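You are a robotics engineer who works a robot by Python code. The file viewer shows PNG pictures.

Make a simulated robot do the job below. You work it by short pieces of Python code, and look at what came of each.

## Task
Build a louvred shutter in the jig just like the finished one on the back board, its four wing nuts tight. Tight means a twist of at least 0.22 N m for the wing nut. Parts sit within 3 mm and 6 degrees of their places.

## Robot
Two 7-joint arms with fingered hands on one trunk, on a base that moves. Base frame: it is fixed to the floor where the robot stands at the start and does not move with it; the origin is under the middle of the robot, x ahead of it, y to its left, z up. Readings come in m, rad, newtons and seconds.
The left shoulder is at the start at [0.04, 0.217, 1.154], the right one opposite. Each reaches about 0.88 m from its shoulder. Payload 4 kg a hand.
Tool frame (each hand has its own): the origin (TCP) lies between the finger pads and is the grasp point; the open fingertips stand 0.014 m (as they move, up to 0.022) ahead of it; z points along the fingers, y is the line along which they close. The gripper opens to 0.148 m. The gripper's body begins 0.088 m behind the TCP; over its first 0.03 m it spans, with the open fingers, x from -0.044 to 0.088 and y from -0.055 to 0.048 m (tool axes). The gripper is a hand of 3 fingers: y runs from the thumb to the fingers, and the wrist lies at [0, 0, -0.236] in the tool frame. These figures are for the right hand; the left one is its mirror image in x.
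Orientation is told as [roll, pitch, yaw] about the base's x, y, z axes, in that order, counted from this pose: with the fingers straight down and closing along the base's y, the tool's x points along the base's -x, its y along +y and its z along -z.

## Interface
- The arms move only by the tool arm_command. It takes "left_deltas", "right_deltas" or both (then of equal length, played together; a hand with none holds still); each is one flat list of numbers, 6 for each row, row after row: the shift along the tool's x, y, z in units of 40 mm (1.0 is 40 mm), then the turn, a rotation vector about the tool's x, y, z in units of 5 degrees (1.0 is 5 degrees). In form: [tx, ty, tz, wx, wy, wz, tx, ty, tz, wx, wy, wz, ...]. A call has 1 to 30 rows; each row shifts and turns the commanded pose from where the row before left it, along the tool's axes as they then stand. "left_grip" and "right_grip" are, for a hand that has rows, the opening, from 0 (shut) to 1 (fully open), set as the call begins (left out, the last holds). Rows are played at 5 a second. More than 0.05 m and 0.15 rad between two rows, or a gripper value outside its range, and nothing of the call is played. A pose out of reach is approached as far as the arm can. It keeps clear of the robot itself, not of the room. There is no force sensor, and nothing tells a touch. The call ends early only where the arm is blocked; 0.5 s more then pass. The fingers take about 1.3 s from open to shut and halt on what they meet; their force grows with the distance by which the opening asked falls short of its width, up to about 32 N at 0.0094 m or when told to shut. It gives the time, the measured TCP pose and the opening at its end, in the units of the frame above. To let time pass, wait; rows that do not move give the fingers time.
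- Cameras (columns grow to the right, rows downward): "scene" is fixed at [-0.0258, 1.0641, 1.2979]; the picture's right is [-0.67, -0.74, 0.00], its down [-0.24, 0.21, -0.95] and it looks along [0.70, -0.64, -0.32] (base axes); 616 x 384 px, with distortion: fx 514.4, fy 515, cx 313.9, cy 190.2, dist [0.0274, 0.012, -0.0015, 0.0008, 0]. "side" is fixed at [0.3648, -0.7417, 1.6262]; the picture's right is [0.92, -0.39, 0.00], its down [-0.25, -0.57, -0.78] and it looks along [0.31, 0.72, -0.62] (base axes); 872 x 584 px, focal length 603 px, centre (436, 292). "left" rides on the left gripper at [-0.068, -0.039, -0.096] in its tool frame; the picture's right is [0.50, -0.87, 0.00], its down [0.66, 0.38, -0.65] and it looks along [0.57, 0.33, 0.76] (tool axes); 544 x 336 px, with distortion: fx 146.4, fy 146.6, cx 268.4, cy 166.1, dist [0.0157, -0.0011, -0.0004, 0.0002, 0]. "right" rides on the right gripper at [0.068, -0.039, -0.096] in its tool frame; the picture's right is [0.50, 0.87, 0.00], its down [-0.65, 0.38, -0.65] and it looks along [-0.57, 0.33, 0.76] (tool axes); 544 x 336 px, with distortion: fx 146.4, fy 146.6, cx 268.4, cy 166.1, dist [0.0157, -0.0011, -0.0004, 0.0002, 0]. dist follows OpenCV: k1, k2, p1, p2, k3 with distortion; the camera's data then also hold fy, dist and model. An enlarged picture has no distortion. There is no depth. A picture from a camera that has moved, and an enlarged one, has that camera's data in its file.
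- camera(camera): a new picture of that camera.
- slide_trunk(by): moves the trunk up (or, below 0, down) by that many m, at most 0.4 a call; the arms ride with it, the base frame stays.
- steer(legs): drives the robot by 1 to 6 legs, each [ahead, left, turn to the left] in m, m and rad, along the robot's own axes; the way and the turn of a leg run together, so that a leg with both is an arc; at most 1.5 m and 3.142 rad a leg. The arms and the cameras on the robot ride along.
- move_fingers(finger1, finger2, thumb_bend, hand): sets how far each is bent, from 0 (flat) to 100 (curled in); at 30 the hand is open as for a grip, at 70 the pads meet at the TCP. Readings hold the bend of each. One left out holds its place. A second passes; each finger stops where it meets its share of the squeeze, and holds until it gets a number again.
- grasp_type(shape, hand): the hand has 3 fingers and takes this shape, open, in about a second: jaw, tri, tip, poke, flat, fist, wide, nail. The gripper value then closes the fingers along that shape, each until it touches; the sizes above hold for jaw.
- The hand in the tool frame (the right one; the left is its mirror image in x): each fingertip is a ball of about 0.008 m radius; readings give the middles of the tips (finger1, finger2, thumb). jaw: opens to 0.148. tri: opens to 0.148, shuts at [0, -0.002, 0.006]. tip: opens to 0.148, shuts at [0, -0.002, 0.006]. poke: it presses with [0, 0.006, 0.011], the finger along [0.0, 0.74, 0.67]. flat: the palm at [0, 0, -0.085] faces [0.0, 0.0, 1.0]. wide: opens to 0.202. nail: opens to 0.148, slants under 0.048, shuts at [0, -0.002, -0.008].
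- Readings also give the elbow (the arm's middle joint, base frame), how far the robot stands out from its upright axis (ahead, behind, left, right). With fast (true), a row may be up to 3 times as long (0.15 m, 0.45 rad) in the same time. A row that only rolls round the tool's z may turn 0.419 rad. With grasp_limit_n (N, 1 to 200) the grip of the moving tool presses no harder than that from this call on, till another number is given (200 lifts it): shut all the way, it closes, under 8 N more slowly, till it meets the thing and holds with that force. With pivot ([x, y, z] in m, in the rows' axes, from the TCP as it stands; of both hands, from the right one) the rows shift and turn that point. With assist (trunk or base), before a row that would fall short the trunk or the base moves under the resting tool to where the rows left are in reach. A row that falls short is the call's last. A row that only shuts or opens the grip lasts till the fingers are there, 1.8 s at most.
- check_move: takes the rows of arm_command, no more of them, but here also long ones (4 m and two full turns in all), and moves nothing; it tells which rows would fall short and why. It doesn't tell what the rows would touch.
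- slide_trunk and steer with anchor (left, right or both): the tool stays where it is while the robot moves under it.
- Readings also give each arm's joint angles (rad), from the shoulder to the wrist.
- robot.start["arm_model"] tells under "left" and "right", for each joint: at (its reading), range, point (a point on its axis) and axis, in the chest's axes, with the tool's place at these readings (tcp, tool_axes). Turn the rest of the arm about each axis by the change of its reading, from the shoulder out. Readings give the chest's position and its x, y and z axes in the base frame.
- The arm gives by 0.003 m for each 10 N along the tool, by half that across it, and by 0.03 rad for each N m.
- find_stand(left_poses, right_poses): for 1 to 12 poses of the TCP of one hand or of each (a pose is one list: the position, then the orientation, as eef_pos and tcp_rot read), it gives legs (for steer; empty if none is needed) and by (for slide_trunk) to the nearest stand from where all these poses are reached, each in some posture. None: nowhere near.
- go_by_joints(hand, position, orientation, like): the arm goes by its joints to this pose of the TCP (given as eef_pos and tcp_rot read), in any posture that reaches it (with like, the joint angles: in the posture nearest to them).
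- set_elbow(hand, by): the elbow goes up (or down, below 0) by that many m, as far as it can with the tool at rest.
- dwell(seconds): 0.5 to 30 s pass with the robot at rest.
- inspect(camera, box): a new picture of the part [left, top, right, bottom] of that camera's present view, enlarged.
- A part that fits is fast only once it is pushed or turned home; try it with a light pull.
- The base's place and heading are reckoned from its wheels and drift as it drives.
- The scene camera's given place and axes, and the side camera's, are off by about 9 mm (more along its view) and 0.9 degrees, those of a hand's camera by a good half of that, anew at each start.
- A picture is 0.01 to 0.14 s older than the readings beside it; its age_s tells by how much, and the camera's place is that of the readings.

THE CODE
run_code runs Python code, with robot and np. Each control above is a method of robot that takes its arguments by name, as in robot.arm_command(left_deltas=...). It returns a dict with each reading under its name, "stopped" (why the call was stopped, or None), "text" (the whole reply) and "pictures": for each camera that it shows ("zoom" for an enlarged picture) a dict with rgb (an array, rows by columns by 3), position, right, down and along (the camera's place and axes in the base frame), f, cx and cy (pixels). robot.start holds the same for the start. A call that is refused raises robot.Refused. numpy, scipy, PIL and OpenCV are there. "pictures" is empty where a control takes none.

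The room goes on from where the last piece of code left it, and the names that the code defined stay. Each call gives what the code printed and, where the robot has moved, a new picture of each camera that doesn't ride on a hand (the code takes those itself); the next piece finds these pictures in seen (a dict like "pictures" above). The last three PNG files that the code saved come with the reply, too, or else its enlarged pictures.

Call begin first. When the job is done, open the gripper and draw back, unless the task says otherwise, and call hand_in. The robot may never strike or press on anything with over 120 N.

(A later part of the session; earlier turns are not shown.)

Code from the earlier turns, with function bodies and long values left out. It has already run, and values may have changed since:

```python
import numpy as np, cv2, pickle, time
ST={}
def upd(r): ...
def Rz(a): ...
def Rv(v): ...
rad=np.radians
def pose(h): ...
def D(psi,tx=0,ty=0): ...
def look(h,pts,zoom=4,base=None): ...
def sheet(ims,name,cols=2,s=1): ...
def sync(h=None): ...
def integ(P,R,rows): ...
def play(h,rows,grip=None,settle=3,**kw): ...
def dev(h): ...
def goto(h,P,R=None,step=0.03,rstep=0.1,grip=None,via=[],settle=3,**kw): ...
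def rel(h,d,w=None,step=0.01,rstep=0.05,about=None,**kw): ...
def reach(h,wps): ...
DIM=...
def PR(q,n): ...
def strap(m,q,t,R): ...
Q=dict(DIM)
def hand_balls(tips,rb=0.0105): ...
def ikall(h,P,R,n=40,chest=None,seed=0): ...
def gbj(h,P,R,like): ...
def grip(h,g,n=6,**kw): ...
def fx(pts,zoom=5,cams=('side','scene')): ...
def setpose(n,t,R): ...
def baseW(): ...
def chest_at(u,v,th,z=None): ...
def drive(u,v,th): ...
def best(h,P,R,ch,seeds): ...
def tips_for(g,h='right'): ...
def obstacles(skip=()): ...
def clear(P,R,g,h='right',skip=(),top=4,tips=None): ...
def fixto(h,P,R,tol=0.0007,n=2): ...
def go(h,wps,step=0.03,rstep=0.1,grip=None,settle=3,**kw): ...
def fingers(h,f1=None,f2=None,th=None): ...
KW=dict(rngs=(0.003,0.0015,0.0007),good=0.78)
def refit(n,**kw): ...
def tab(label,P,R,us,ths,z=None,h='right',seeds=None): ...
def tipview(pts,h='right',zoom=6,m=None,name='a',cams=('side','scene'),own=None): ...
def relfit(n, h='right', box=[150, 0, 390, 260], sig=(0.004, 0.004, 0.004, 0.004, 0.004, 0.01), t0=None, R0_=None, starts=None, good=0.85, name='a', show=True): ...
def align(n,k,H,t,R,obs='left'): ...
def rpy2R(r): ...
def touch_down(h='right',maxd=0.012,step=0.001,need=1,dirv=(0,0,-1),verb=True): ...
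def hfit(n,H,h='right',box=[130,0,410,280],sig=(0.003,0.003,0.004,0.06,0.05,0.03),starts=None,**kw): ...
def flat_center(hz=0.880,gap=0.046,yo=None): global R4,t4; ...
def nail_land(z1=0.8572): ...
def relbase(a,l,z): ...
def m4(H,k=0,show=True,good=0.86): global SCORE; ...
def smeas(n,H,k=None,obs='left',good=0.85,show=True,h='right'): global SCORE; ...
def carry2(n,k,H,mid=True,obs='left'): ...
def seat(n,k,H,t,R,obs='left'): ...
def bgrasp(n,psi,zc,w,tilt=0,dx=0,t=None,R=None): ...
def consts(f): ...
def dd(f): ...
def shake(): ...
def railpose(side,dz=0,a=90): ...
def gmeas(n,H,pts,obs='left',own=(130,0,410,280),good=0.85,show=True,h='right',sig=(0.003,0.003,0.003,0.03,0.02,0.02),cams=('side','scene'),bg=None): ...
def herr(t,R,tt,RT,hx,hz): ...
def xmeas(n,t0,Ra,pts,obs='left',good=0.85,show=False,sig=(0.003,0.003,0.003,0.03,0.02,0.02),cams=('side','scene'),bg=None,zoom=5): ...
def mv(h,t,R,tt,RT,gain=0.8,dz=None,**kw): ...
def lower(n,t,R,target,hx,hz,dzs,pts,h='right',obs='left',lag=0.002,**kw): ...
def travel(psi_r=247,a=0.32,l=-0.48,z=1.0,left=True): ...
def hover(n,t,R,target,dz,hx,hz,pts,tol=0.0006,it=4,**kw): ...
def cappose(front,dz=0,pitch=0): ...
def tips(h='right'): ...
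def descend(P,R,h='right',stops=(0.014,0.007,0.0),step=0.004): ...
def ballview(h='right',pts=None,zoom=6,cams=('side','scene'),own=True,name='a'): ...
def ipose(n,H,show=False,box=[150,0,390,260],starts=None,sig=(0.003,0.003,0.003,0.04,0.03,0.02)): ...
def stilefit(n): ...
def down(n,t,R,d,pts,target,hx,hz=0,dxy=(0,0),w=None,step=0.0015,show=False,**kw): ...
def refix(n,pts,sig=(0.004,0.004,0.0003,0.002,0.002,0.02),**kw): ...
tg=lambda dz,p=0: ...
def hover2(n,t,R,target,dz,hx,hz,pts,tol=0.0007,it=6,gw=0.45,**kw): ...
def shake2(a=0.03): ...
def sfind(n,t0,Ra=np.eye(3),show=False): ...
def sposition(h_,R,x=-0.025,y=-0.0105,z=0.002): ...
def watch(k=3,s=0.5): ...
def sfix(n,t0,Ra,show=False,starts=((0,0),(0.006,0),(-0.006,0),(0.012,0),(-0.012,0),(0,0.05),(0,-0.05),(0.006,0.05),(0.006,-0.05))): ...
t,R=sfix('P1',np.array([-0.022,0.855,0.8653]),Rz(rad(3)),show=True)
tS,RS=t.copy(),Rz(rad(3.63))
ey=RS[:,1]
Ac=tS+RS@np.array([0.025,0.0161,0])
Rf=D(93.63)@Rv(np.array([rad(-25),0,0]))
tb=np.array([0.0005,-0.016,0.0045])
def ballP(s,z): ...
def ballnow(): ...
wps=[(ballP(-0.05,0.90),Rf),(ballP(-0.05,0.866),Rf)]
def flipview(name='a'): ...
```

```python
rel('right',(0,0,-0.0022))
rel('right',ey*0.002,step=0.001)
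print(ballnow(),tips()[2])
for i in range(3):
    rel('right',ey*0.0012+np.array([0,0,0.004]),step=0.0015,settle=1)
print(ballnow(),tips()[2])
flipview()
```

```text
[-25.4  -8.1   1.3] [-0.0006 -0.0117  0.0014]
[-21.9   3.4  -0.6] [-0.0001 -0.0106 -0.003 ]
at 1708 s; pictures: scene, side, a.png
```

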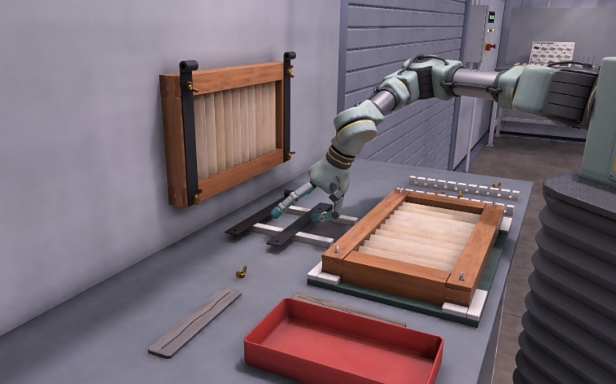

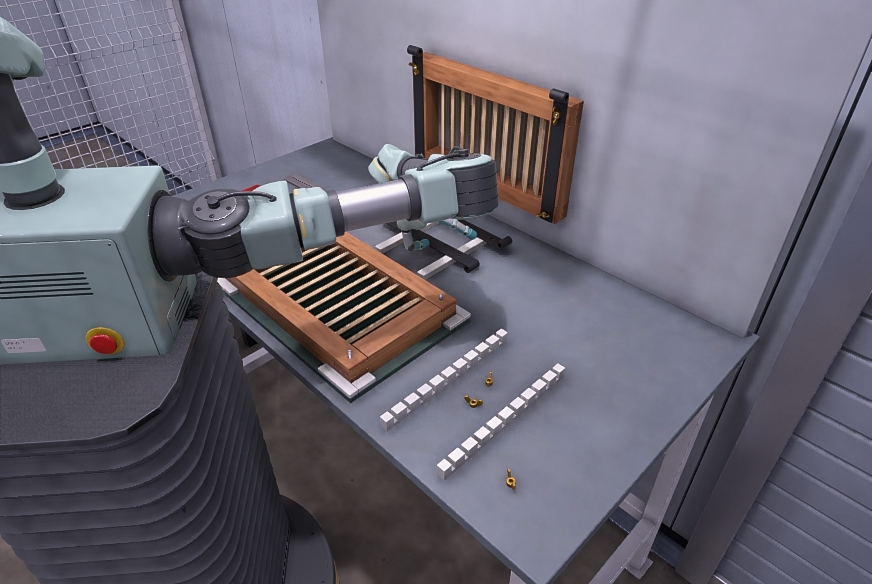

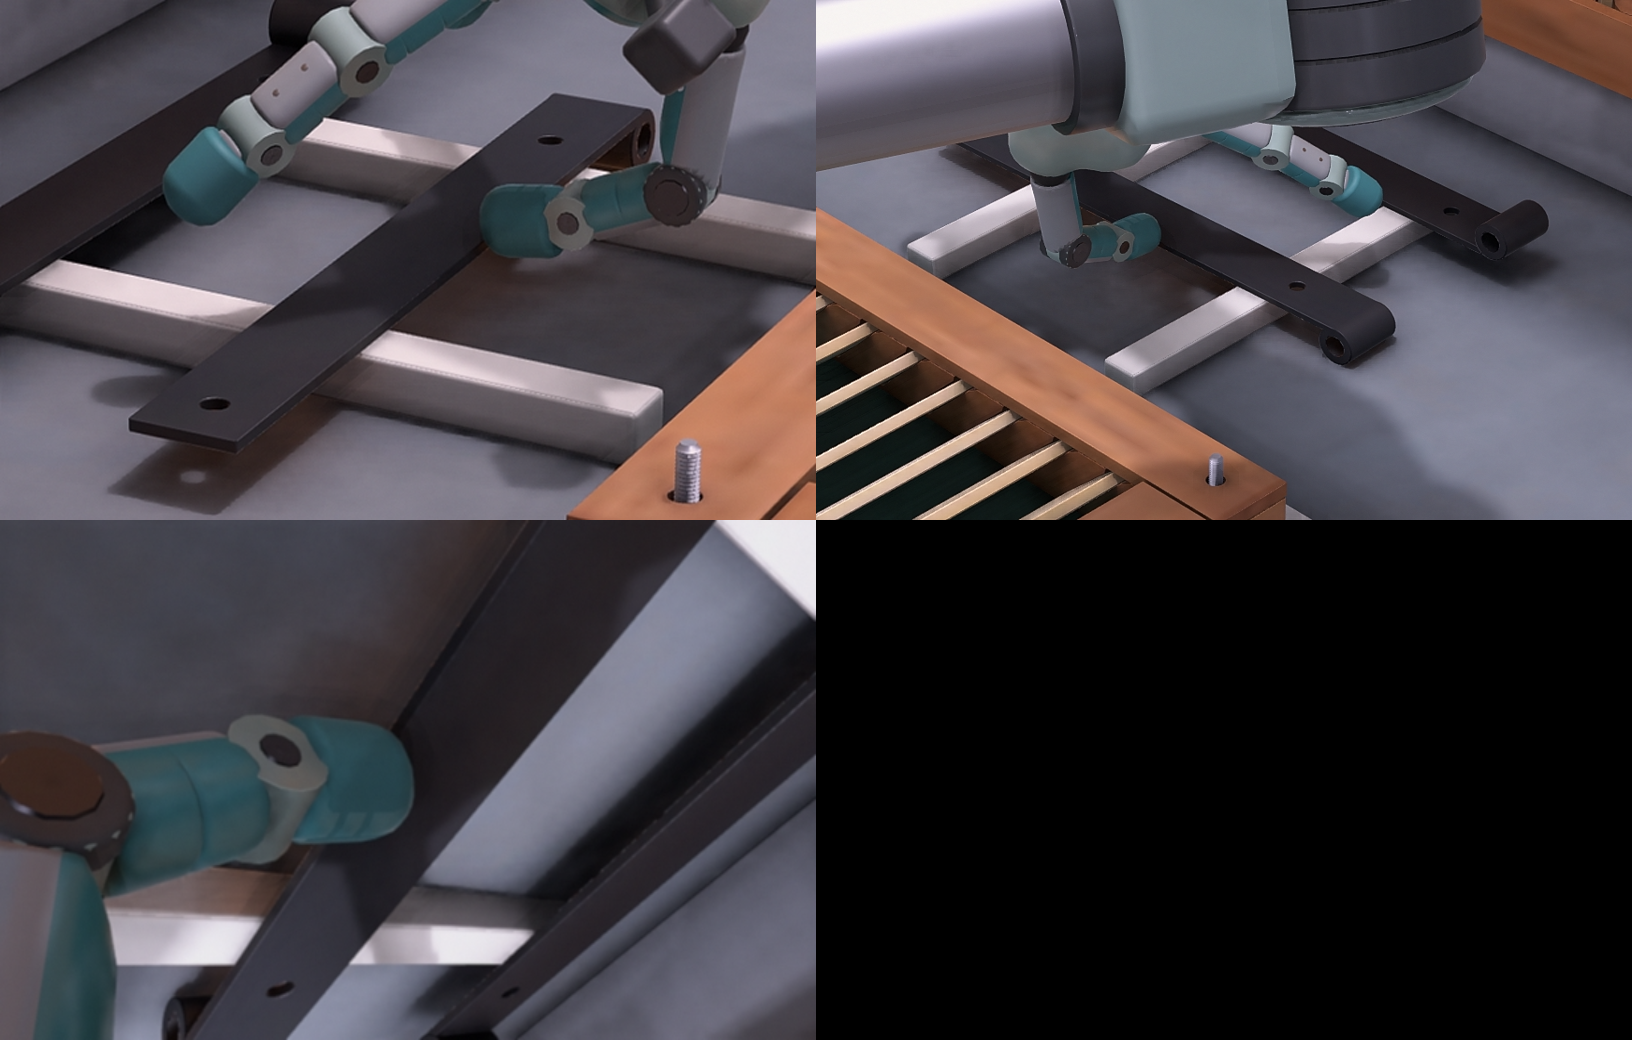

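```python
rel('right',np.array([0,-0.005,0.05]),step=0.008)
sync()
go('right',[(np.array([0.003,0.885,0.93]),D(93))],step=0.012,rstep=0.06)
upd(robot.grasp_type(shape='nail',hand='right'))
grip('right',0.060/0.148,n=6)
t,R=sfix('P1',np.array([-0.022,0.878,0.8653]),Rz(rad(3)),show=True)
print(ST['right_joint angles'])
```

```text
grip 0.0583 [[0.0318, 0.0186, -0.0008], [-0.0331, 0.0182, -0.002], [0.0002, -0.0382, -0.0008]] [ 0.1  0.  -0.8] [-2.4  7.9  1.9]
  refined 0.872
P1 [-0.0228  0.876   0.8644] [-0.21 -0.1   1.67] 0.87
[1.904, 1.241, -2.061, 1.414, -1.944, 1.688, -2.704]
at 1717 s; pictures: scene, side, a.png
```

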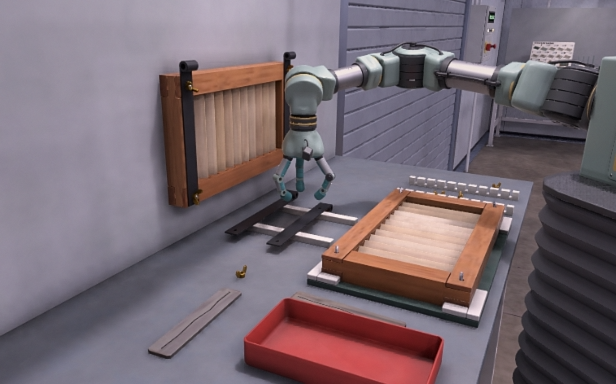

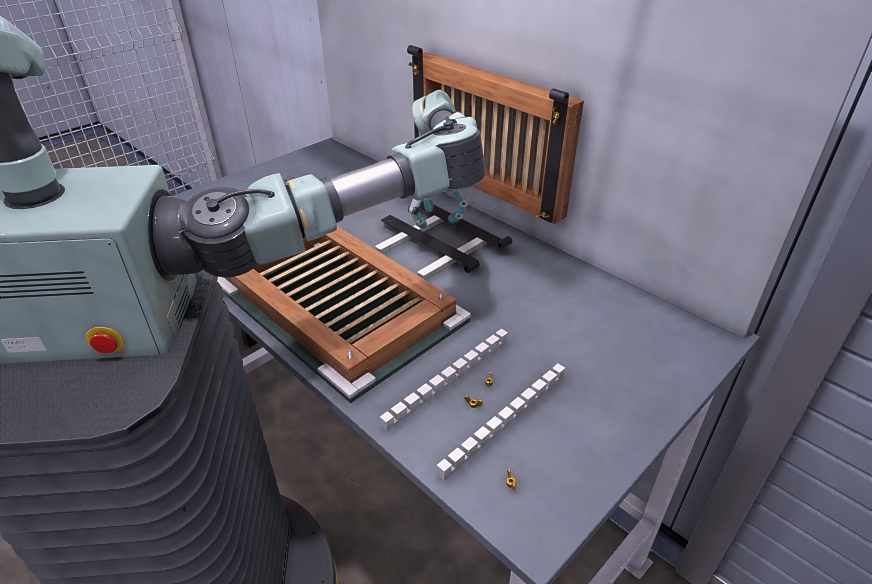

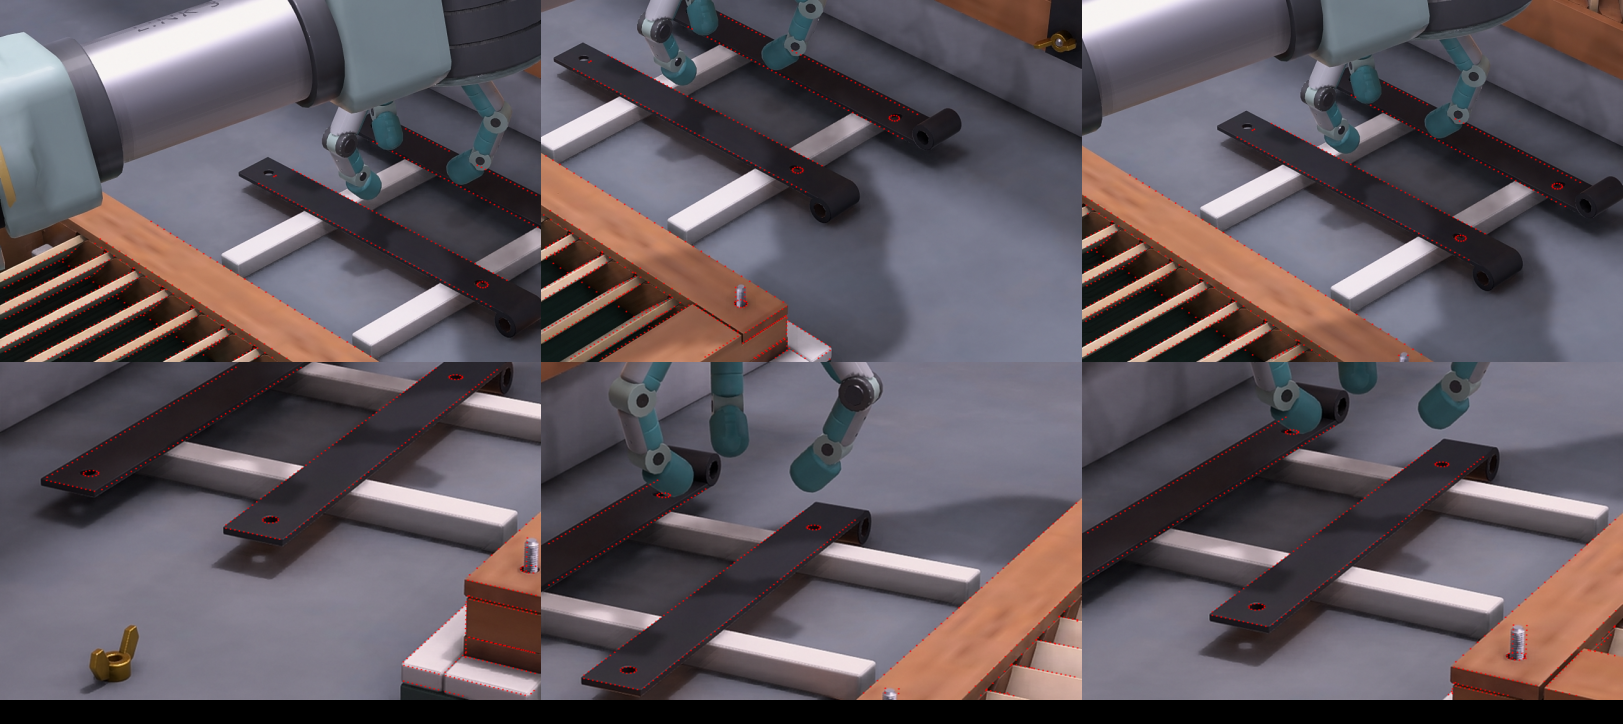

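```python
print(pose('right'), pose('left'))
print(baseW())
for f in [sfix, sfind, nail_land, fingers, tips, grip, rel, go, clear]:
    try:
        dd(f)
    except Exception as e:
        print('ERR', f, e)
```

```text
(array([0.0031, 0.885 , 0.9292]), array([[-0.9985, -0.0543, -0.0079],
       [-0.0543,  0.9985, -0.0024],
       [ 0.008 , -0.002 , -1.    ]])) (array([-0.4629,  0.04  ,  1.0507]), array([[-0.5884,  0.8086, -0.0006],
       [ 0.8086,  0.5884,  0.0008],
       [ 0.001 ,  0.    , -1.    ]]))
(np.float64(-0.0002810575860476769), np.float64(0.17333169802829282), np.float64(49.76068376250356))
sfix frame n () =>bg; fx SP p =>p, t0; Ra np array|self p () @ + =>p; 5 ('zoom',) () =>sh; starts a b =>a, b; 0 a 0 0 0 b =>b; =>a; (0.006, -0.006) dx =>dx, dx; 0 0 0 0 0 =>dx; + =>st; fitmulti n, sh t0, Ra bg (0.006, 0.006, 0.0005, 0.003, 0.003, 0.05) st (0.004, 0.002, 0.001, 0.0007) 0.85 () =>r; refine n, r 0 1 r 0 2 bg 0.8 sh (0.004, 0.004, 0.0005, 0.003, 0.003, 0.03) ('shots', 'sig') () =>a; show showfit n, a 1 a 2 bg, sh ('shots',) () print n np round|self a 1 4 () rvd a 2 () round a 0 2 () () a 1 a 2 =>p; =>b; =>a; =>dx;
sfind relfit n (130, 0, 410, 280) show, t0 Ra ((0, 0, 0, 0, 0, 0), (0, 0.002, 0, 0, 0, 0), (0, -0.002, 0, 0, 0, 0), (0, 0.004, 0, 0, 0, 0), (0, -0.004, 0, 0, 0, 0), (0, 0, 0, 0, 0, 0.03), (0, 0, 0, 0, 0, -0.03), (0, 0.007, 0, 0, 0, 0), (0, -0.007, 0, 0, 0, 0)) ('box', 'show', 't0', 'R0_', 'starts') () =>t, R; =>T; intool T, t R () 0 =>h_; print '  strap' np round|self t 4 () rvd R () 'in tool' np round|self h_ 1000 * 1 () () t, R h_
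nail_land rel 'right' np array|self 0 0 z1 0.004 + pose 'right' () 0 2 - () 0.005 3 ('step', 'settle') () np mean|self pose 'right' () 0 2 () CMD 'right' 0 2 - =>dz; rel 'right' np array|self 0 0 z1 0.001 - dz - CMD 'right' 0 2 - () 0.002 2 ('step', 'settle') () print ST 'right_fingertips' dev 'right' () 0 pose 'right' () 0 () rel 'right' np array|self (0, 0, -0.003) () 0.0015 3 0.3547297297297297 ('step', 'settle', 'grip') () print ST 'right_fingertips' dev 'right' () 0 pose 'right' () 0 () rel 'right' np array|self (0, 0, -0.002) () 0.0015 1 ('step', 'settle') ()
fingers dict f1, f2 th ('finger1', 'finger2', 'thumb_bend') () items|self () k v =>k, v; v k float v () =>a; =>k; =>v; upd robot move_fingers () 'hand' h a () () =>r; print 'fingers' ST h '_bend' + np round|self np array|self ST h '_fingertips' + () 1000 * 1 () tolist|self () () r =>v; =>k;
tips np array|self ST h '_fingertips' + ()
grip play h 0 6 * n * g 0 ('grip', 'settle') kw () =>r; print 'grip' ST h '_opening' + ST h '_fingertips' + dev h () () () r
rel CMD h =>P, R; w Rv w () =>Q, Q; R @ =>R; about np array|self about () Q, P np array|self about () - @ + =>P; goto h, P np array|self d float () + R, step rstep kw ()
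go reach h, wps w =>w, w; None 2 =>w; () =>ok, t; ok Exception t () play h path_rows CMD h wps step rstep () () grip, settle kw () =>r; r 'stopped' Exception 'stopped ' str r 'stopped' () + () r =>w;
clear hand_balls tips tips_for g, h () tips 0.0088 () =>b, h; 'right' bool(==) 1 -1 =>s; np vstack|self b, s 0.075 * -0.043 -0.105 0.022 (0, 0, -0.17, 0.04) (0, 0, -0.236, 0.062) () =>b, b; None None None 3 R T @ np array|self P () + =>C; =>res; obstacles skip () =>n; =>c, Rb; =>hh; np abs|self C, c - Rb @ () hh - =>d; np linalg norm|self np maximum|self d 0 () 1 ('axis',) () np minimum|self d max|self 1 () 0 () + b None None 3 - =>sd; min res get|self n 9 () sd min|self () () res, n =>; sorted res items|self () <code object <lambda> at 0x7f30306b2b10, file "<string>", line 26> ('key',) () None top n v =>n; =>v; n round float v () 1000 * 1 () =>v; =>n; =>v; =>n;
at 1717 s; pictures: none, as the robot has not moved
```

```python
from PIL import Image
r1=robot.camera(camera='side'); r2=robot.camera(camera='scene'); r3=robot.camera(camera='right')
Image.fromarray(r1['pictures']['side']['rgb']).save('a1.png')
Image.fromarray(r2['pictures']['scene']['rgb']).save('a2.png')
Image.fromarray(r3['pictures']['right']['rgb']).resize((1088,672)).save('a3.png')
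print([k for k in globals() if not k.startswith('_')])
```

```text
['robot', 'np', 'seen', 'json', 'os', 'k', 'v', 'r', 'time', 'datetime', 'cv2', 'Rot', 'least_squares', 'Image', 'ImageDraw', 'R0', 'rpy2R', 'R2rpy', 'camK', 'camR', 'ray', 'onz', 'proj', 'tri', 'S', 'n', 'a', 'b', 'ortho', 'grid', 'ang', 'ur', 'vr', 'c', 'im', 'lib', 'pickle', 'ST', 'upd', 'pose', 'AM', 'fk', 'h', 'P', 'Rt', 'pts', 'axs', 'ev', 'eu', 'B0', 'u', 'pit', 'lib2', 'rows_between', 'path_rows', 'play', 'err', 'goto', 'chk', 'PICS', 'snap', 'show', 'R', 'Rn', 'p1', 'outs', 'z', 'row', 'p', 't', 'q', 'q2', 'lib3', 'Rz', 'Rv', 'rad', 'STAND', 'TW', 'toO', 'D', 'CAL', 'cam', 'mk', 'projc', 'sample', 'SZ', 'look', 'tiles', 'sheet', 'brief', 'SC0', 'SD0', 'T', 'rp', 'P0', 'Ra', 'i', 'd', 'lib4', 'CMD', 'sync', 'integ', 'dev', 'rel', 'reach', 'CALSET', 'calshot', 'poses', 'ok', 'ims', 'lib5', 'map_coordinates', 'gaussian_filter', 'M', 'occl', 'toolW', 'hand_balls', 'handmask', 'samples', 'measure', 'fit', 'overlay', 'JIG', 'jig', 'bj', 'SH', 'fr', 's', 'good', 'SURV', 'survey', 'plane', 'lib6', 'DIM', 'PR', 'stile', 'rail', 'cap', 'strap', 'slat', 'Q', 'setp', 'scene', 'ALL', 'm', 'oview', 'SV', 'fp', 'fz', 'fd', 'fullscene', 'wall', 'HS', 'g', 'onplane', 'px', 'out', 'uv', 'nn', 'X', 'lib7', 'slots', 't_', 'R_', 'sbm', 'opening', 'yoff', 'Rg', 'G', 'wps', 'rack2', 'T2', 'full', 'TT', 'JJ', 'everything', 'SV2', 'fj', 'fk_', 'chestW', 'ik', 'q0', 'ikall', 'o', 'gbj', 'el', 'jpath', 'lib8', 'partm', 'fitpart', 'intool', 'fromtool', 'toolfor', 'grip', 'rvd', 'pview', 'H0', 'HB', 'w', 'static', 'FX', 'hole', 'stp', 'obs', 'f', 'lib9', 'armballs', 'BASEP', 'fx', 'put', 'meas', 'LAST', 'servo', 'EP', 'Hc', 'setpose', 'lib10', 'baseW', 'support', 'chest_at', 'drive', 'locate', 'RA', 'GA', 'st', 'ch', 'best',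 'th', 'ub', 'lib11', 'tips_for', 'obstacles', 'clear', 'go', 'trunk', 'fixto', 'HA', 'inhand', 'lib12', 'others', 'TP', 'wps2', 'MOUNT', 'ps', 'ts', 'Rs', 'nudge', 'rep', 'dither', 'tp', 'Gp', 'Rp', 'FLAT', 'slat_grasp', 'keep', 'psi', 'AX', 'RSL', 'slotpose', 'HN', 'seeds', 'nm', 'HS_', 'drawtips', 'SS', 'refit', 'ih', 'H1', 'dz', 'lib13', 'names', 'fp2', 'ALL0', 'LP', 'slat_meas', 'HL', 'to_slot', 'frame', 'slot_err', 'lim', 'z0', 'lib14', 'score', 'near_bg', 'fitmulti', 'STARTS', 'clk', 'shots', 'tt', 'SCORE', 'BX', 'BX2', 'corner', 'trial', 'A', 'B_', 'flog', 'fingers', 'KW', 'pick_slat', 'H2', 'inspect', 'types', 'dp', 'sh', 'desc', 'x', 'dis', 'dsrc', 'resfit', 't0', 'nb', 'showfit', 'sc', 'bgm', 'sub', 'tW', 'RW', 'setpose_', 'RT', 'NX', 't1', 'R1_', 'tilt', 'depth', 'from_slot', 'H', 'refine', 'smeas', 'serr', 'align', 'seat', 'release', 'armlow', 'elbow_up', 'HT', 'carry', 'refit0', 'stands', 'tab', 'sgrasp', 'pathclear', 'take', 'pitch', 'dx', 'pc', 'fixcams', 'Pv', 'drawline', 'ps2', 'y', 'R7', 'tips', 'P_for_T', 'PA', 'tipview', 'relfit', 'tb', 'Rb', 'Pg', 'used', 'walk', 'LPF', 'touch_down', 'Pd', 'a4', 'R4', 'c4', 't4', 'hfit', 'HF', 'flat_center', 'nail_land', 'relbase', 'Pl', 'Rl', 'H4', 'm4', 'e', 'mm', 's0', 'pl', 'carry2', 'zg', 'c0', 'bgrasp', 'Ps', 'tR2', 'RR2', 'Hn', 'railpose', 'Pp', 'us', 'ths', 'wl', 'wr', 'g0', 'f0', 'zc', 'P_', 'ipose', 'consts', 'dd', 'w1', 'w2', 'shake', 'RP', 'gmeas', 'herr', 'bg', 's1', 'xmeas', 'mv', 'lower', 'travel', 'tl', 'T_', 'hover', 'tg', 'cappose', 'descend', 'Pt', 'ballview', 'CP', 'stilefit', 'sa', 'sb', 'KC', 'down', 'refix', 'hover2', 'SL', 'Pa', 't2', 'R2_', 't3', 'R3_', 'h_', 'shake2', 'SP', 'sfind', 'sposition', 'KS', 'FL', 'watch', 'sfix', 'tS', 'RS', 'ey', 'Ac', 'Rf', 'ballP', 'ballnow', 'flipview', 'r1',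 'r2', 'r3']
at 1717 s; pictures: a1.png, a2.png, a3.png
```

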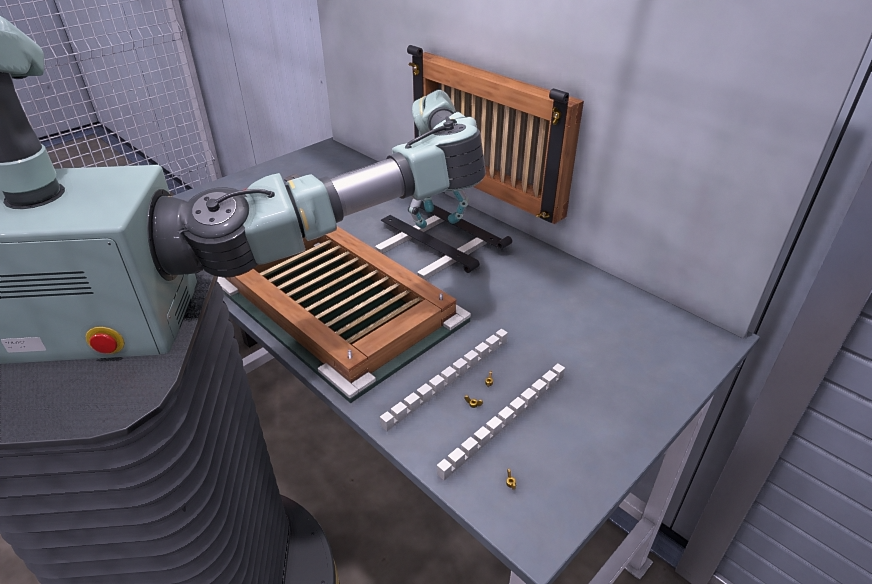

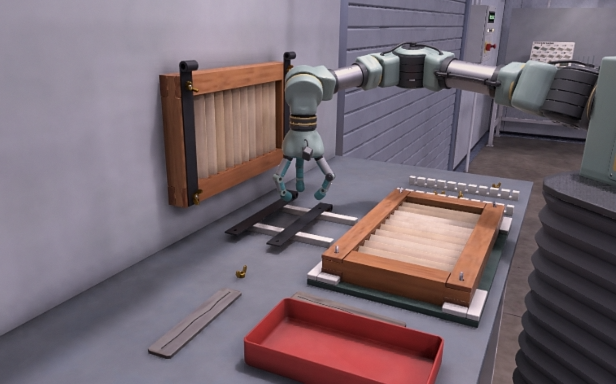

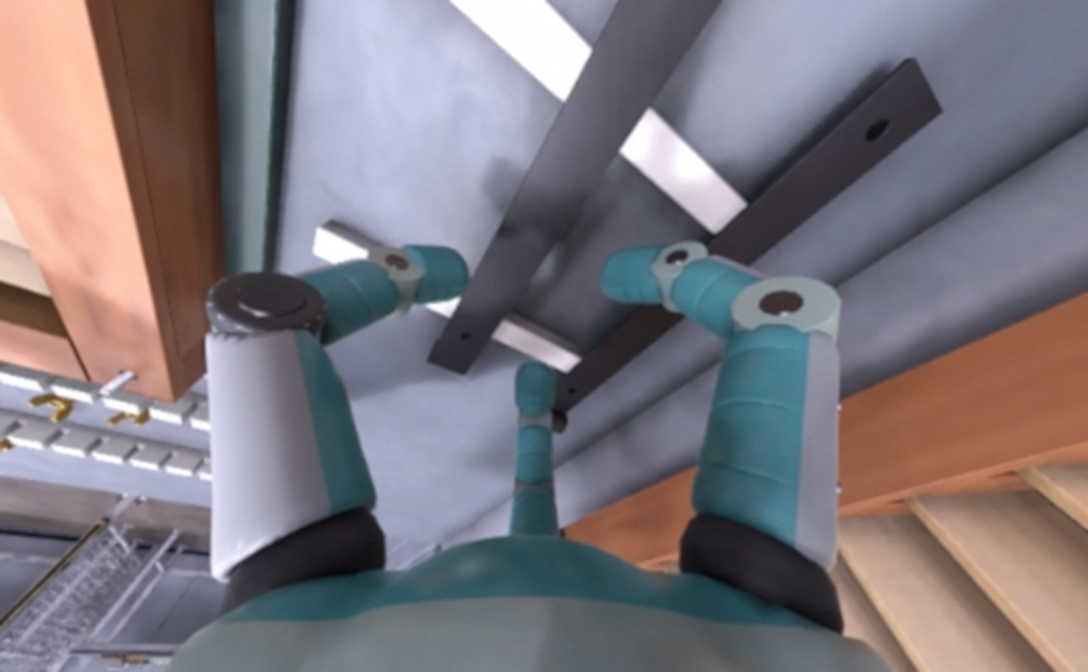

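```python
for f in [descend, touch_down, tips_for, hand_balls, play, goto, reach, D, watch, tab, fixto, dev, integ, obstacles, ballview, setpose]:
    try:
        dd(f)
    except Exception as e:
        print('ERR', f, e)
print(KW); print(DIM)
print(ST['right_joints'] if 'right_joints' in ST else ST.keys())
for g in [0.4,0.32,0.25,0.2,0.14,0.07,0]:
    print(g,np.round(np.array(tips_for(g,'right'))*1000,1).tolist())
```

```text
descend tips h () copy|self () =>f0; stops =>d; P, R None None 2 d * - =>Pd; Pd pose h () 0 - =>e; rel h, e np array|self (0.6, 0.6, 1) () * step ('step',) () np abs|self tips h () f0 - () max|self () =>ch; print '  at' d np round|self pose h () 0 Pd - 1000 * 1 () ch 1e-06 bool(>) 'touch' '' () ch 1e-06 bool(>) print tips h () ()
touch_down np array|self ST h '_fingertips' + () =>ref; np zeros|self 3 bool () =>hit; 0 =>d; d, maxd 1e-09 - bool(<) rel h np array|self dirv float () step * 0.002 2 ('step', 'settle') () d, step += =>d; np array|self ST h '_fingertips' + () =>now, hit; np abs|self now, ref - () max|self 1 () 1e-06 > |= =>hit; hit sum|self () need bool(>=) d, maxd 1e-09 - bool(<) verb print '  touch' hit 'after %.1f mm' d 1000 * % 'z' round pose h () 0 2 4 () dev h () 0 () hit, d
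tips_for g 0.148 * 0.016 + 2 / =>r, h; 'right' bool(==) 1 -1 =>s; s 0.866 * r * 0.5 r * 0.006 s 0.866 * r * 0.5 r * 0.006 0 r 0.006
hand_balls =>out; np array|self tips () =>tips; np sign|self tips 0 0 tips 1 0 - () =>mir; np array|self 0.866 mir * 0.5 0 () np array|self -0.866 mir * 0.5 0 () np array|self (0, -1.0, 0) () =>dirs; np array|self (0, 0, 1.0) () =>Z; (0.0, 0.01, 0.0277, 0.0406, 0.082, 0.12) =>rr; zip tips, dirs () =>tp, d; tp, d @ =>r; d np interp|self r, rr (0.035, 0.0415, 0.053, 0.0595, 0.065, 0.075) () * Z np interp|self r, rr (-0.039, -0.039, -0.042, -0.044, -0.047, -0.055) () * + =>mid; d np interp|self r, rr (0.018, 0.027, 0.044, 0.0525, 0.078, 0.105) () * Z np interp|self r, rr (-0.009, -0.009, -0.01, -0.012, -0.016, -0.02) () tp 2 + 0.006 - * + =>dis; d 0.037 * Z -0.088 * + mid, dis tp =>pts; range 3 () =>k; np linspace|self 0 1 (9, 7, 5) k () =>f, out; append|self np r_ pts, k pts, k 1 + pts, k - f * + rb (0.002, 0.0005, -0.001) k + () out append|self (0, 0, -0.122, 0.042) () np array|self out ()
play None =>r; list rows () 0 6 * settle * + =>rows; range 0 len rows () 30 () =>i; h '_deltas' + rows, i i 30 + row x =>row, row; =>x; float x () =>x; =>row; =>a; grip i 0 bool(==) float grip () a, h '_grip' + =>; upd robot arm_command () a kw () () =>r; integ CMD h rows, i i 30 + () () CMD h =>; r 'stopped' print 'STOPPED' r 'stopped' () sync h () r 'short' r 'text' print r 'text' split|self '\n' () l =>l; 'short' l l =>l; () sync h () 'short' r 'stopped' =>; r r =>x; =>row; =>l;
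goto CMD h =>P0, Ra; R Ra =>R; play h path_rows P0, Ra list via () np array|self P float () R + step, rstep () grip, settle kw ()
reach chk h, wps () =>t, t; startswith|self 'every' () t split|self '\n' () 0
D np array|self np cos|self rad psi () () np sin|self rad psi () () 0 () =>y; np array|self (0, 0, -1.0) () =>z; np cross|self y, z () =>x; Rv 0 rad ty () 0 () Rv rad tx () 0 0 () @ np array|self x, y z () T @
watch range k () =>i; upd robot dwell|self s ('seconds',) () () print '   ' ST 'right_bend' np round|self tips () 1000 * 1 () tolist|self () ()
tab seeds np array|self ST h '_joint angles' + () =>seeds; print label ' cols th' ths () us =>u; =>row; ths =>th; best h, P R chest_at u 0.41 support th () - th, z () seeds () =>b; row append|self b '   --    ' '%.2f/%.2f' b 0 b 1 3 % () print '  u' u '  ' join|self row () ()
fixto range n () =>i; err h np array|self P () R () =>e, w; np linalg norm|self e () tol bool(<) np linalg norm|self w () 0.004 bool(<) rel h, e w ('w',) () err h np array|self P () R () =>e, w; print 'fixto' np round|self e 1000 * 1 () np round|self w 1000 * 1 () ()
dev pose h () =>P, R; np round|self P CMD h 0 - 1000 * 1 () np round|self Rot from_matrix|self R CMD h 1 T @ () as_rotvec|self () 1000 * 1 ()
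integ rows =>w; P, R np array|self w None 3 () @ 0.04 * + =>P, R; Rv np array|self w 3 None () rad 5 () * () @ =>R; P, R
obstacles =>out; ALL =>n; n, skip out scene Q n () B b =>b, n; b =>b; += =>out; np eye|self 3 () =>I; ('SA', 'SB') =>n; n ALL n, skip PR Q n () =>t, R; (-1, 1) =>s, out; append|self n 'bolt' + t, R s 0.198 * 0 0.04 @ + R np array|self (0.003, 0.003, 0.021) () () out rack2 jig M () JIG () () B b =>b; 'jig' b =>b; += =>out; out 'mat' np array|self (0, 0.6, 0.856) () I np array|self (0.241, 0.151, 0.006) () 'bench' np array|self (0, 0.76, 0.83) () I np array|self (0.66, 0.33, 0.02) () 'wall' np array|self (0, 1.179, 1.2) () I np array|self (0.66, 0.1, 0.4) () 'model' np array|self (0, 1.05, 1.075) () I np array|self (0.222, 0.022, 0.132) () 'tray' np array|self (-0.42, 0.615, 0.875) () I np array|self (0.07, 0.14, 0.025) () += =>out; (-1, 1) =>s, out; append|self 'modelnuts' np array|self s 0.198 * 1.02 1.09 () I np array|self (0.022, 0.018, 0.15) () () out =>b; =>b;
ballview pose h () =>P, R; tips h () q =>q, P; R, q @ + =>c; =>q; =>ims; fx pts np mean|self c 0 () zoom, cams ('zoom', 'cams') () =>s; s =>p, ims; append|self cv2 resize|self p 'rgb' 816 int 816 p 'rgb' shape 0 * p 'rgb' shape 1 / () () () own look h, P R np array|self (0, 0, 0.006) () @ + 3 ('zoom',) () =>p, ims; append|self cv2 resize|self p 'rgb' (816, 504) () () sheet ims, name 2 ('cols',) () =>q;
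setpose t Q n 'x' + =>; Q n 'y' + =>; Q n 'z' + =>; np arctan2|self R (1, 0) R (0, 0) () =>a, a; Q n 'a' + =>; Rot from_matrix|self Rz a () R @ () as_rotvec|self () =>w, w; None 2 Q n 'rx' + =>; Q n 'ry' + =>; n ALL ALL append|self n ()
{'rngs': (0.003, 0.0015, 0.0007), 'good': 0.78}
{'z0': 0.85, 'sL': 0.22, 'sW': 0.02, 'sH': 0.04, 'tH': 0.02, 'sB': 0.18, 'bx': 0.2, 'bz': 0.072, 'br': 0.003, 'sd': 0.011, 'rL': 0.13, 'rW': 0.02, 'rB': 0.09, 'rH': 0.048, 'rt0': 0.02, 'rt1': 0.04, 'ry': 0.11, 'hr': 0.004, 'cL': 0.22, 'cW': 0.02, 'cH': 0.008, 'cx_': 0.2, 'chr': 0.004, 'pL0': 0.13, 'pL1': 0.15, 'pW': 0.016, 'pH': 0.003, 'ph': 0.11, 'phr': 0.004, 'lL': 0.1, 'lT': 0.003, 'lH': 0.042}
dict_keys(['stopped', 'clock', 'left_eef_pos', 'left_tcp_rot', 'left_opening', 'left_shape', 'left_bend', 'left_fingertips', 'left_joint angles', 'left_elbow', 'right_eef_pos', 'right_tcp_rot', 'right_opening', 'right_shape', 'right_bend', 'right_fingertips', 'right_joint angles', 'right_elbow', 'trunk travel left (down, up)', 'robot x, y, heading', 'stands out', 'chest position', 'chest axes', 'arm_model', "right joints allow a turn about the tool's z of", "left joints allow a turn about the tool's z of", 'left hand out of reach, approached as far as the arm can'])
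0.4 [[32.6, 18.8, 6.0], [-32.6, 18.8, 6.0], [0.0, -37.6, 6.0]]
0.32 [[27.4, 15.8, 6.0], [-27.4, 15.8, 6.0], [0.0, -31.7, 6.0]]
0.25 [[22.9, 13.2, 6.0], [-22.9, 13.2, 6.0], [0.0, -26.5, 6.0]]
0.2 [[19.7, 11.4, 6.0], [-19.7, 11.4, 6.0], [0.0, -22.8, 6.0]]
0.14 [[15.9, 9.2, 6.0], [-15.9, 9.2, 6.0], [0.0, -18.4, 6.0]]
0.07 [[11.4, 6.6, 6.0], [-11.4, 6.6, 6.0], [0.0, -13.2, 6.0]]
0 [[6.9, 4.0, 6.0], [-6.9, 4.0, 6.0], [0.0, -8.0, 6.0]]
at 1717 s; pictures: none, as the robot has not moved
```

```python
print(ST['right_joint angles'], ST["right joints allow a turn about the tool's z of"], ST['trunk travel left (down, up)'])
Ra_=Rz(rad(1.67))
RA1=Ra_@D(90,28); RA2=Ra_@D(90,-30); RA0=Ra_@D(90,0)
PA1=np.array([0.002,0.868,0.873]); PA2=np.array([0.002,0.82,0.89])
print(reach('right',[(PA1+[0,0,0.04],RA1),(PA1,RA1),(PA1+[0,0,0.015],RA1),(np.array([0.002,0.85,0.895]),RA0),(PA2,RA2)]))
print(clear(PA1,RA1,0.32)); print(clear(PA2,RA2,0.05)); print(clear(PA2+[0,0.02,0],RA2,0.3))
print(PR(Q,'P1'),PR(Q,'P2'))
dd(strap)
```

```text
[1.904, 1.241, -2.061, 1.414, -1.944, 1.688, -2.704] [5.76, -0.349] [-0.341, 0.165]
(False, 'right hand would fall short: row 8 (row 8: joint 7 at its end (1 is at the shoulder); short by 0.005 m and 0.07 rad; another posture of the arm reaches the last pose; with assist the robot looks for a place from which the rows are in reach)')
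[('bench', -5.0), ('P1', 3.4), ('C1', 41.1), ('mat', 42.8)]
[('P1', 13.2), ('bench', 24.1), ('model', 28.1), ('mat', 55.0)]
[('P1', 1.0), ('model', 8.1), ('bench', 19.5), ('wall', 59.1)]
(array([-0.0219,  0.8558,  0.8653]), array([[ 0.998 , -0.0633,  0.    ],
       [ 0.0633,  0.998 ,  0.    ],
       [ 0.    ,  0.    ,  1.    ]])) (array([-0.0179,  0.9782,  0.8653]), array([[ 1.    ,  0.0005,  0.    ],
       [-0.0005,  1.    ,  0.    ],
       [ 0.    ,  0.    ,  1.    ]]))
strap m at|self t, R () m box|self q 'pL0' q 'pW' 0 q 'pL1' 0.015 - q 'pW' q 'pH' 't' ('x+',) ('skip',) () m box|self q 'pL1' 0.012 - q 'pW' 0 q 'pL1' 0.012 + q 'pW' 0.024 '' () (-1, 1) =>s, m; circ|self s, q 'ph' * 0 q 'pH' q 'phr' 2 ('w',) () m
at 1717 s; pictures: scene, side
```

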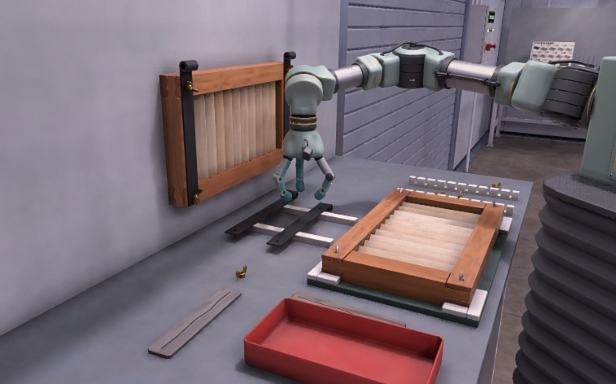

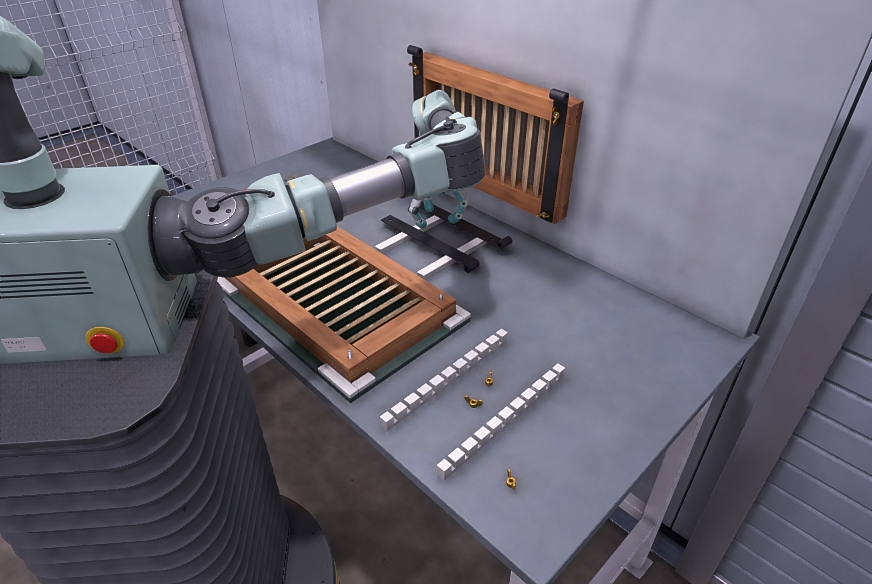

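```python
dd(best); dd(chest_at); dd(gbj); dd(ikall); dd(drive); dd(travel)
PA1=np.array([0.002,0.874,0.879])
for lab,P_,R_ in [('A1',PA1,RA1),('A2',PA2,RA2),('A0',PA1,RA0)]:
    tab(lab,P_,R_,[-0.3,-0.15,0,0.15,0.3],[0,25,50,70,90,110])
```

```text
best np array|self AM h 'range' () =>rg; =>out; seeds =>s; ik h, P R np array|self s float () ch 0.002 ('wq',) () =>q, e; =>el; e 0.001 bool(<) out append|self round np minimum|self q, rg None None 0 - rg None None 1 q - () min|self () 2 () np round|self q 2 () np round|self el 2 () () out max out <code object <lambda> at 0x7f30306b2870, file "code49", line 7> ('key',) () None
chest_at z chestW () 0 2 z =>z; Rz rad th 90 + () () =>R; np array|self u, v z () R (0.007, 0, 0) @ + R
gbj toO P, R () =>p, o; upd robot go_by_joints|self h, p o, like x =>x; float x () =>x; ('hand', 'position', 'orientation', 'like') () () =>r; np array|self P float () R CMD h =>; r 'stopped' print 'STOPPED' r 'stopped' () sync h () r =>x;
ikall np array|self AM h 'range' () =>rg; np random RandomState|self seed () =>rs; =>out; range n () =>i; ik h, P R, rg None None 0 rg None None 1 rg None None 0 - rs rand|self 7 () * + chest () =>q; =>e, el; e 0.001 bool(<) any q <code object <genexpr> at 0x7f3030b54ea0, file "code32", line 6> out () () out append|self q el np minimum|self q rg None None 0 - rg None None 1 q - () min|self () () sorted out <code object <lambda> at 0x7f30306b24f0, file "code32", line 7> ('key',) ()
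drive v support th () + 0.418 bool(<) abs u () 0.34 bool(<)  baseW () =>u0, v0; =>t0; =>legs; legs <code object tr at 0x7f30313fe730, file "<string>", line 13> =>tr; 0.14 =>vs; abs th, t0 - () 1.5 bool(>) v0, vs 0.005 + bool(>) tr 0 vs, v0 - t0 () vs =>v0; legs append|self 0.0 0.0 float rad th, t0 - () () () th =>t0; abs u, u0 - () 0.003 bool(>) abs u, u0 - () 0.1 bool(>) max v, v0 () support th () + 0.405 bool(>) 0.4 support th () - =>vm, v0; vm bool(<=) tr u, u0 - vm, v0 - t0 () tr 0 vm, v0 - t0 () tr u, u0 - 0 t0 () u =>u0, vm; =>v0; np hypot|self u, u0 - v, v0 - () 0.003 bool(>) tr u, u0 - v, v0 - t0 () legs CMD h =>h, h; intool pose h () CMD h () () =>hs; =>h; upd robot steer|self legs ('legs',) () () =>r; STAND append|self STAND -1 copy|self () () hs =>h; fromtool pose h () hs, h () CMD h =>; print 'base' np round|self baseW () 3 () r 'stopped' r 'text' split|self '\n' () l =>l; 'bump' l l =>l; () r =>h; =>l;
travel sync () baseW () 2 =>th; left np array|self CMD 'left' 0 None 2 1.03 () CMD 'left' 1 relbase 0.33 0.38 1.03 () D 345 th + () =>wl; go 'left' wl () CMD 'right' =>P, R_; go 'right' np array|self P 0 P 1 max z, P 2 () () R_ relbase a, l z () D psi_r, th + () () print ST 'right_elbow' ST 'right_joint angles' ()
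A1  cols th [0, 25, 50, 70, 90, 110]
  u -0.3 0.30/1.25  0.36/1.58  0.52/1.78  0.20/1.81     --         --    
  u -0.15 0.58/1.27  0.47/1.66  0.48/1.97  0.31/2.11     --         --    
  u 0 0.44/1.03  0.51/1.51  0.22/1.93  0.28/2.18  0.10/2.32     --    
  u 0.15    --      0.57/1.10  0.36/1.67  0.15/2.02  0.23/2.27  0.18/2.07
  u 0.3    --         --      0.56/1.16  0.32/1.64  0.48/1.99  0.43/1.91
A2  cols th [0, 25, 50, 70, 90, 110]
  u -0.3    --         --         --         --         --         --    
  u -0.15    --         --         --         --         --         --    
  u 0    --         --         --      0.03/1.42  0.01/1.63     --    
  u 0.15    --         --         --      0.20/1.25  0.29/1.58     --    
  u 0.3    --         --         --      0.08/0.70  0.41/1.29  0.04/1.06
A0  cols th [0, 25, 50, 70, 90, 110]
  u -0.3    --         --         --         --         --         --    
  u -0.15    --      0.00/1.04  0.21/1.49  0.20/1.69  0.01/1.74     --    
  u 0    --      0.10/0.82  0.38/1.45  0.58/1.75  0.26/1.92  0.00/1.55
  u 0.15    --         --      0.47/1.15  0.63/1.59  0.48/1.87  0.20/1.61
  u 0.3    --         --         --      0.64/1.19  0.76/1.61  0.47/1.45
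at 1717 s; pictures: none, as the robot has not moved
```

```python
for t1_,t2_,v2_ in [(22,-15,0.85),(20,-20,0.83),(18,-25,0.82),(20,-12,0.87)]:
    RA1=Ra_@D(90,t1_); RA2=Ra_@D(90,t2_); PA2=np.array([0.002,v2_,0.89])
    print(t1_,t2_,v2_,reach('right',[(PA1+[0,0,0.04],RA1),(PA1,RA1),(PA1+[0,0,0.015],RA1),(np.array([0.002,0.85,0.895]),RA0),(PA2,RA2)]))
```

```text
22 -15 0.85 (True, 'every row is in reach')
20 -20 0.83 (True, 'every row is in reach')
18 -25 0.82 (True, 'every row is in reach')
20 -12 0.87 (True, 'every row is in reach')
at 1717 s; pictures: scene, side
```

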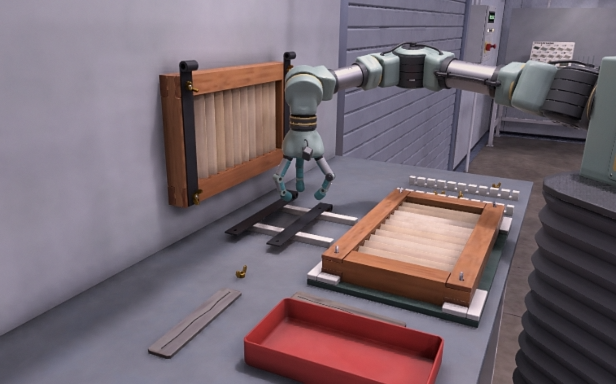

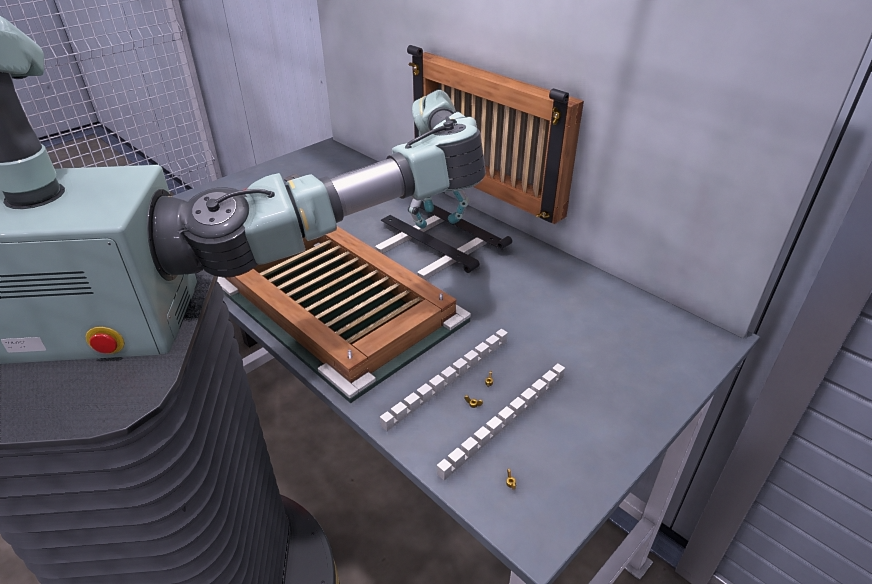

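```python
sync()
r=upd(robot.grasp_type(shape='jaw',hand='right'))
grip('right',0.38,4,grasp_limit_n=5)
OS=np.array([-0.0228,0.876,0.8653])+Ra_@np.array([0.025,0,0])
def Pth(y,z,R,x=0.0,tp=None):
    tp=tips()[2] if tp is None else tp
    return OS+Ra_@np.array([x,y,z])-R@tp
def tnow():
    P,R=pose('right'); return np.round(((tips()@R.T+P-OS)@Ra_)*1000,1).tolist()
RA1=Ra_@D(90,22)
go('right',[(Pth(-0.030,0.04,RA1),RA1)])
fixto('right',Pth(-0.030,0.02,RA1),RA1)
print(tnow(),ST['right_joint angles'])
ballview()
```

```text
grip 0.0558 [[0.031, 0.0174, 0.0057], [-0.0308, 0.0179, 0.0067], [-0.0002, -0.0357, 0.0064]] [0. 0. 0.] [0. 0. 0.]
fixto [-0.2 -0.   0.4] [-1.  -1.  -6.1]
[[-31.1, 18.8, 40.2], [30.7, 20.0, 39.4], [0.4, -30.0, 19.6]] [1.861, 1.367, -2.079, 1.854, -2.403, 1.492, -2.162]
at 1724 s; pictures: scene, side, a.png
```

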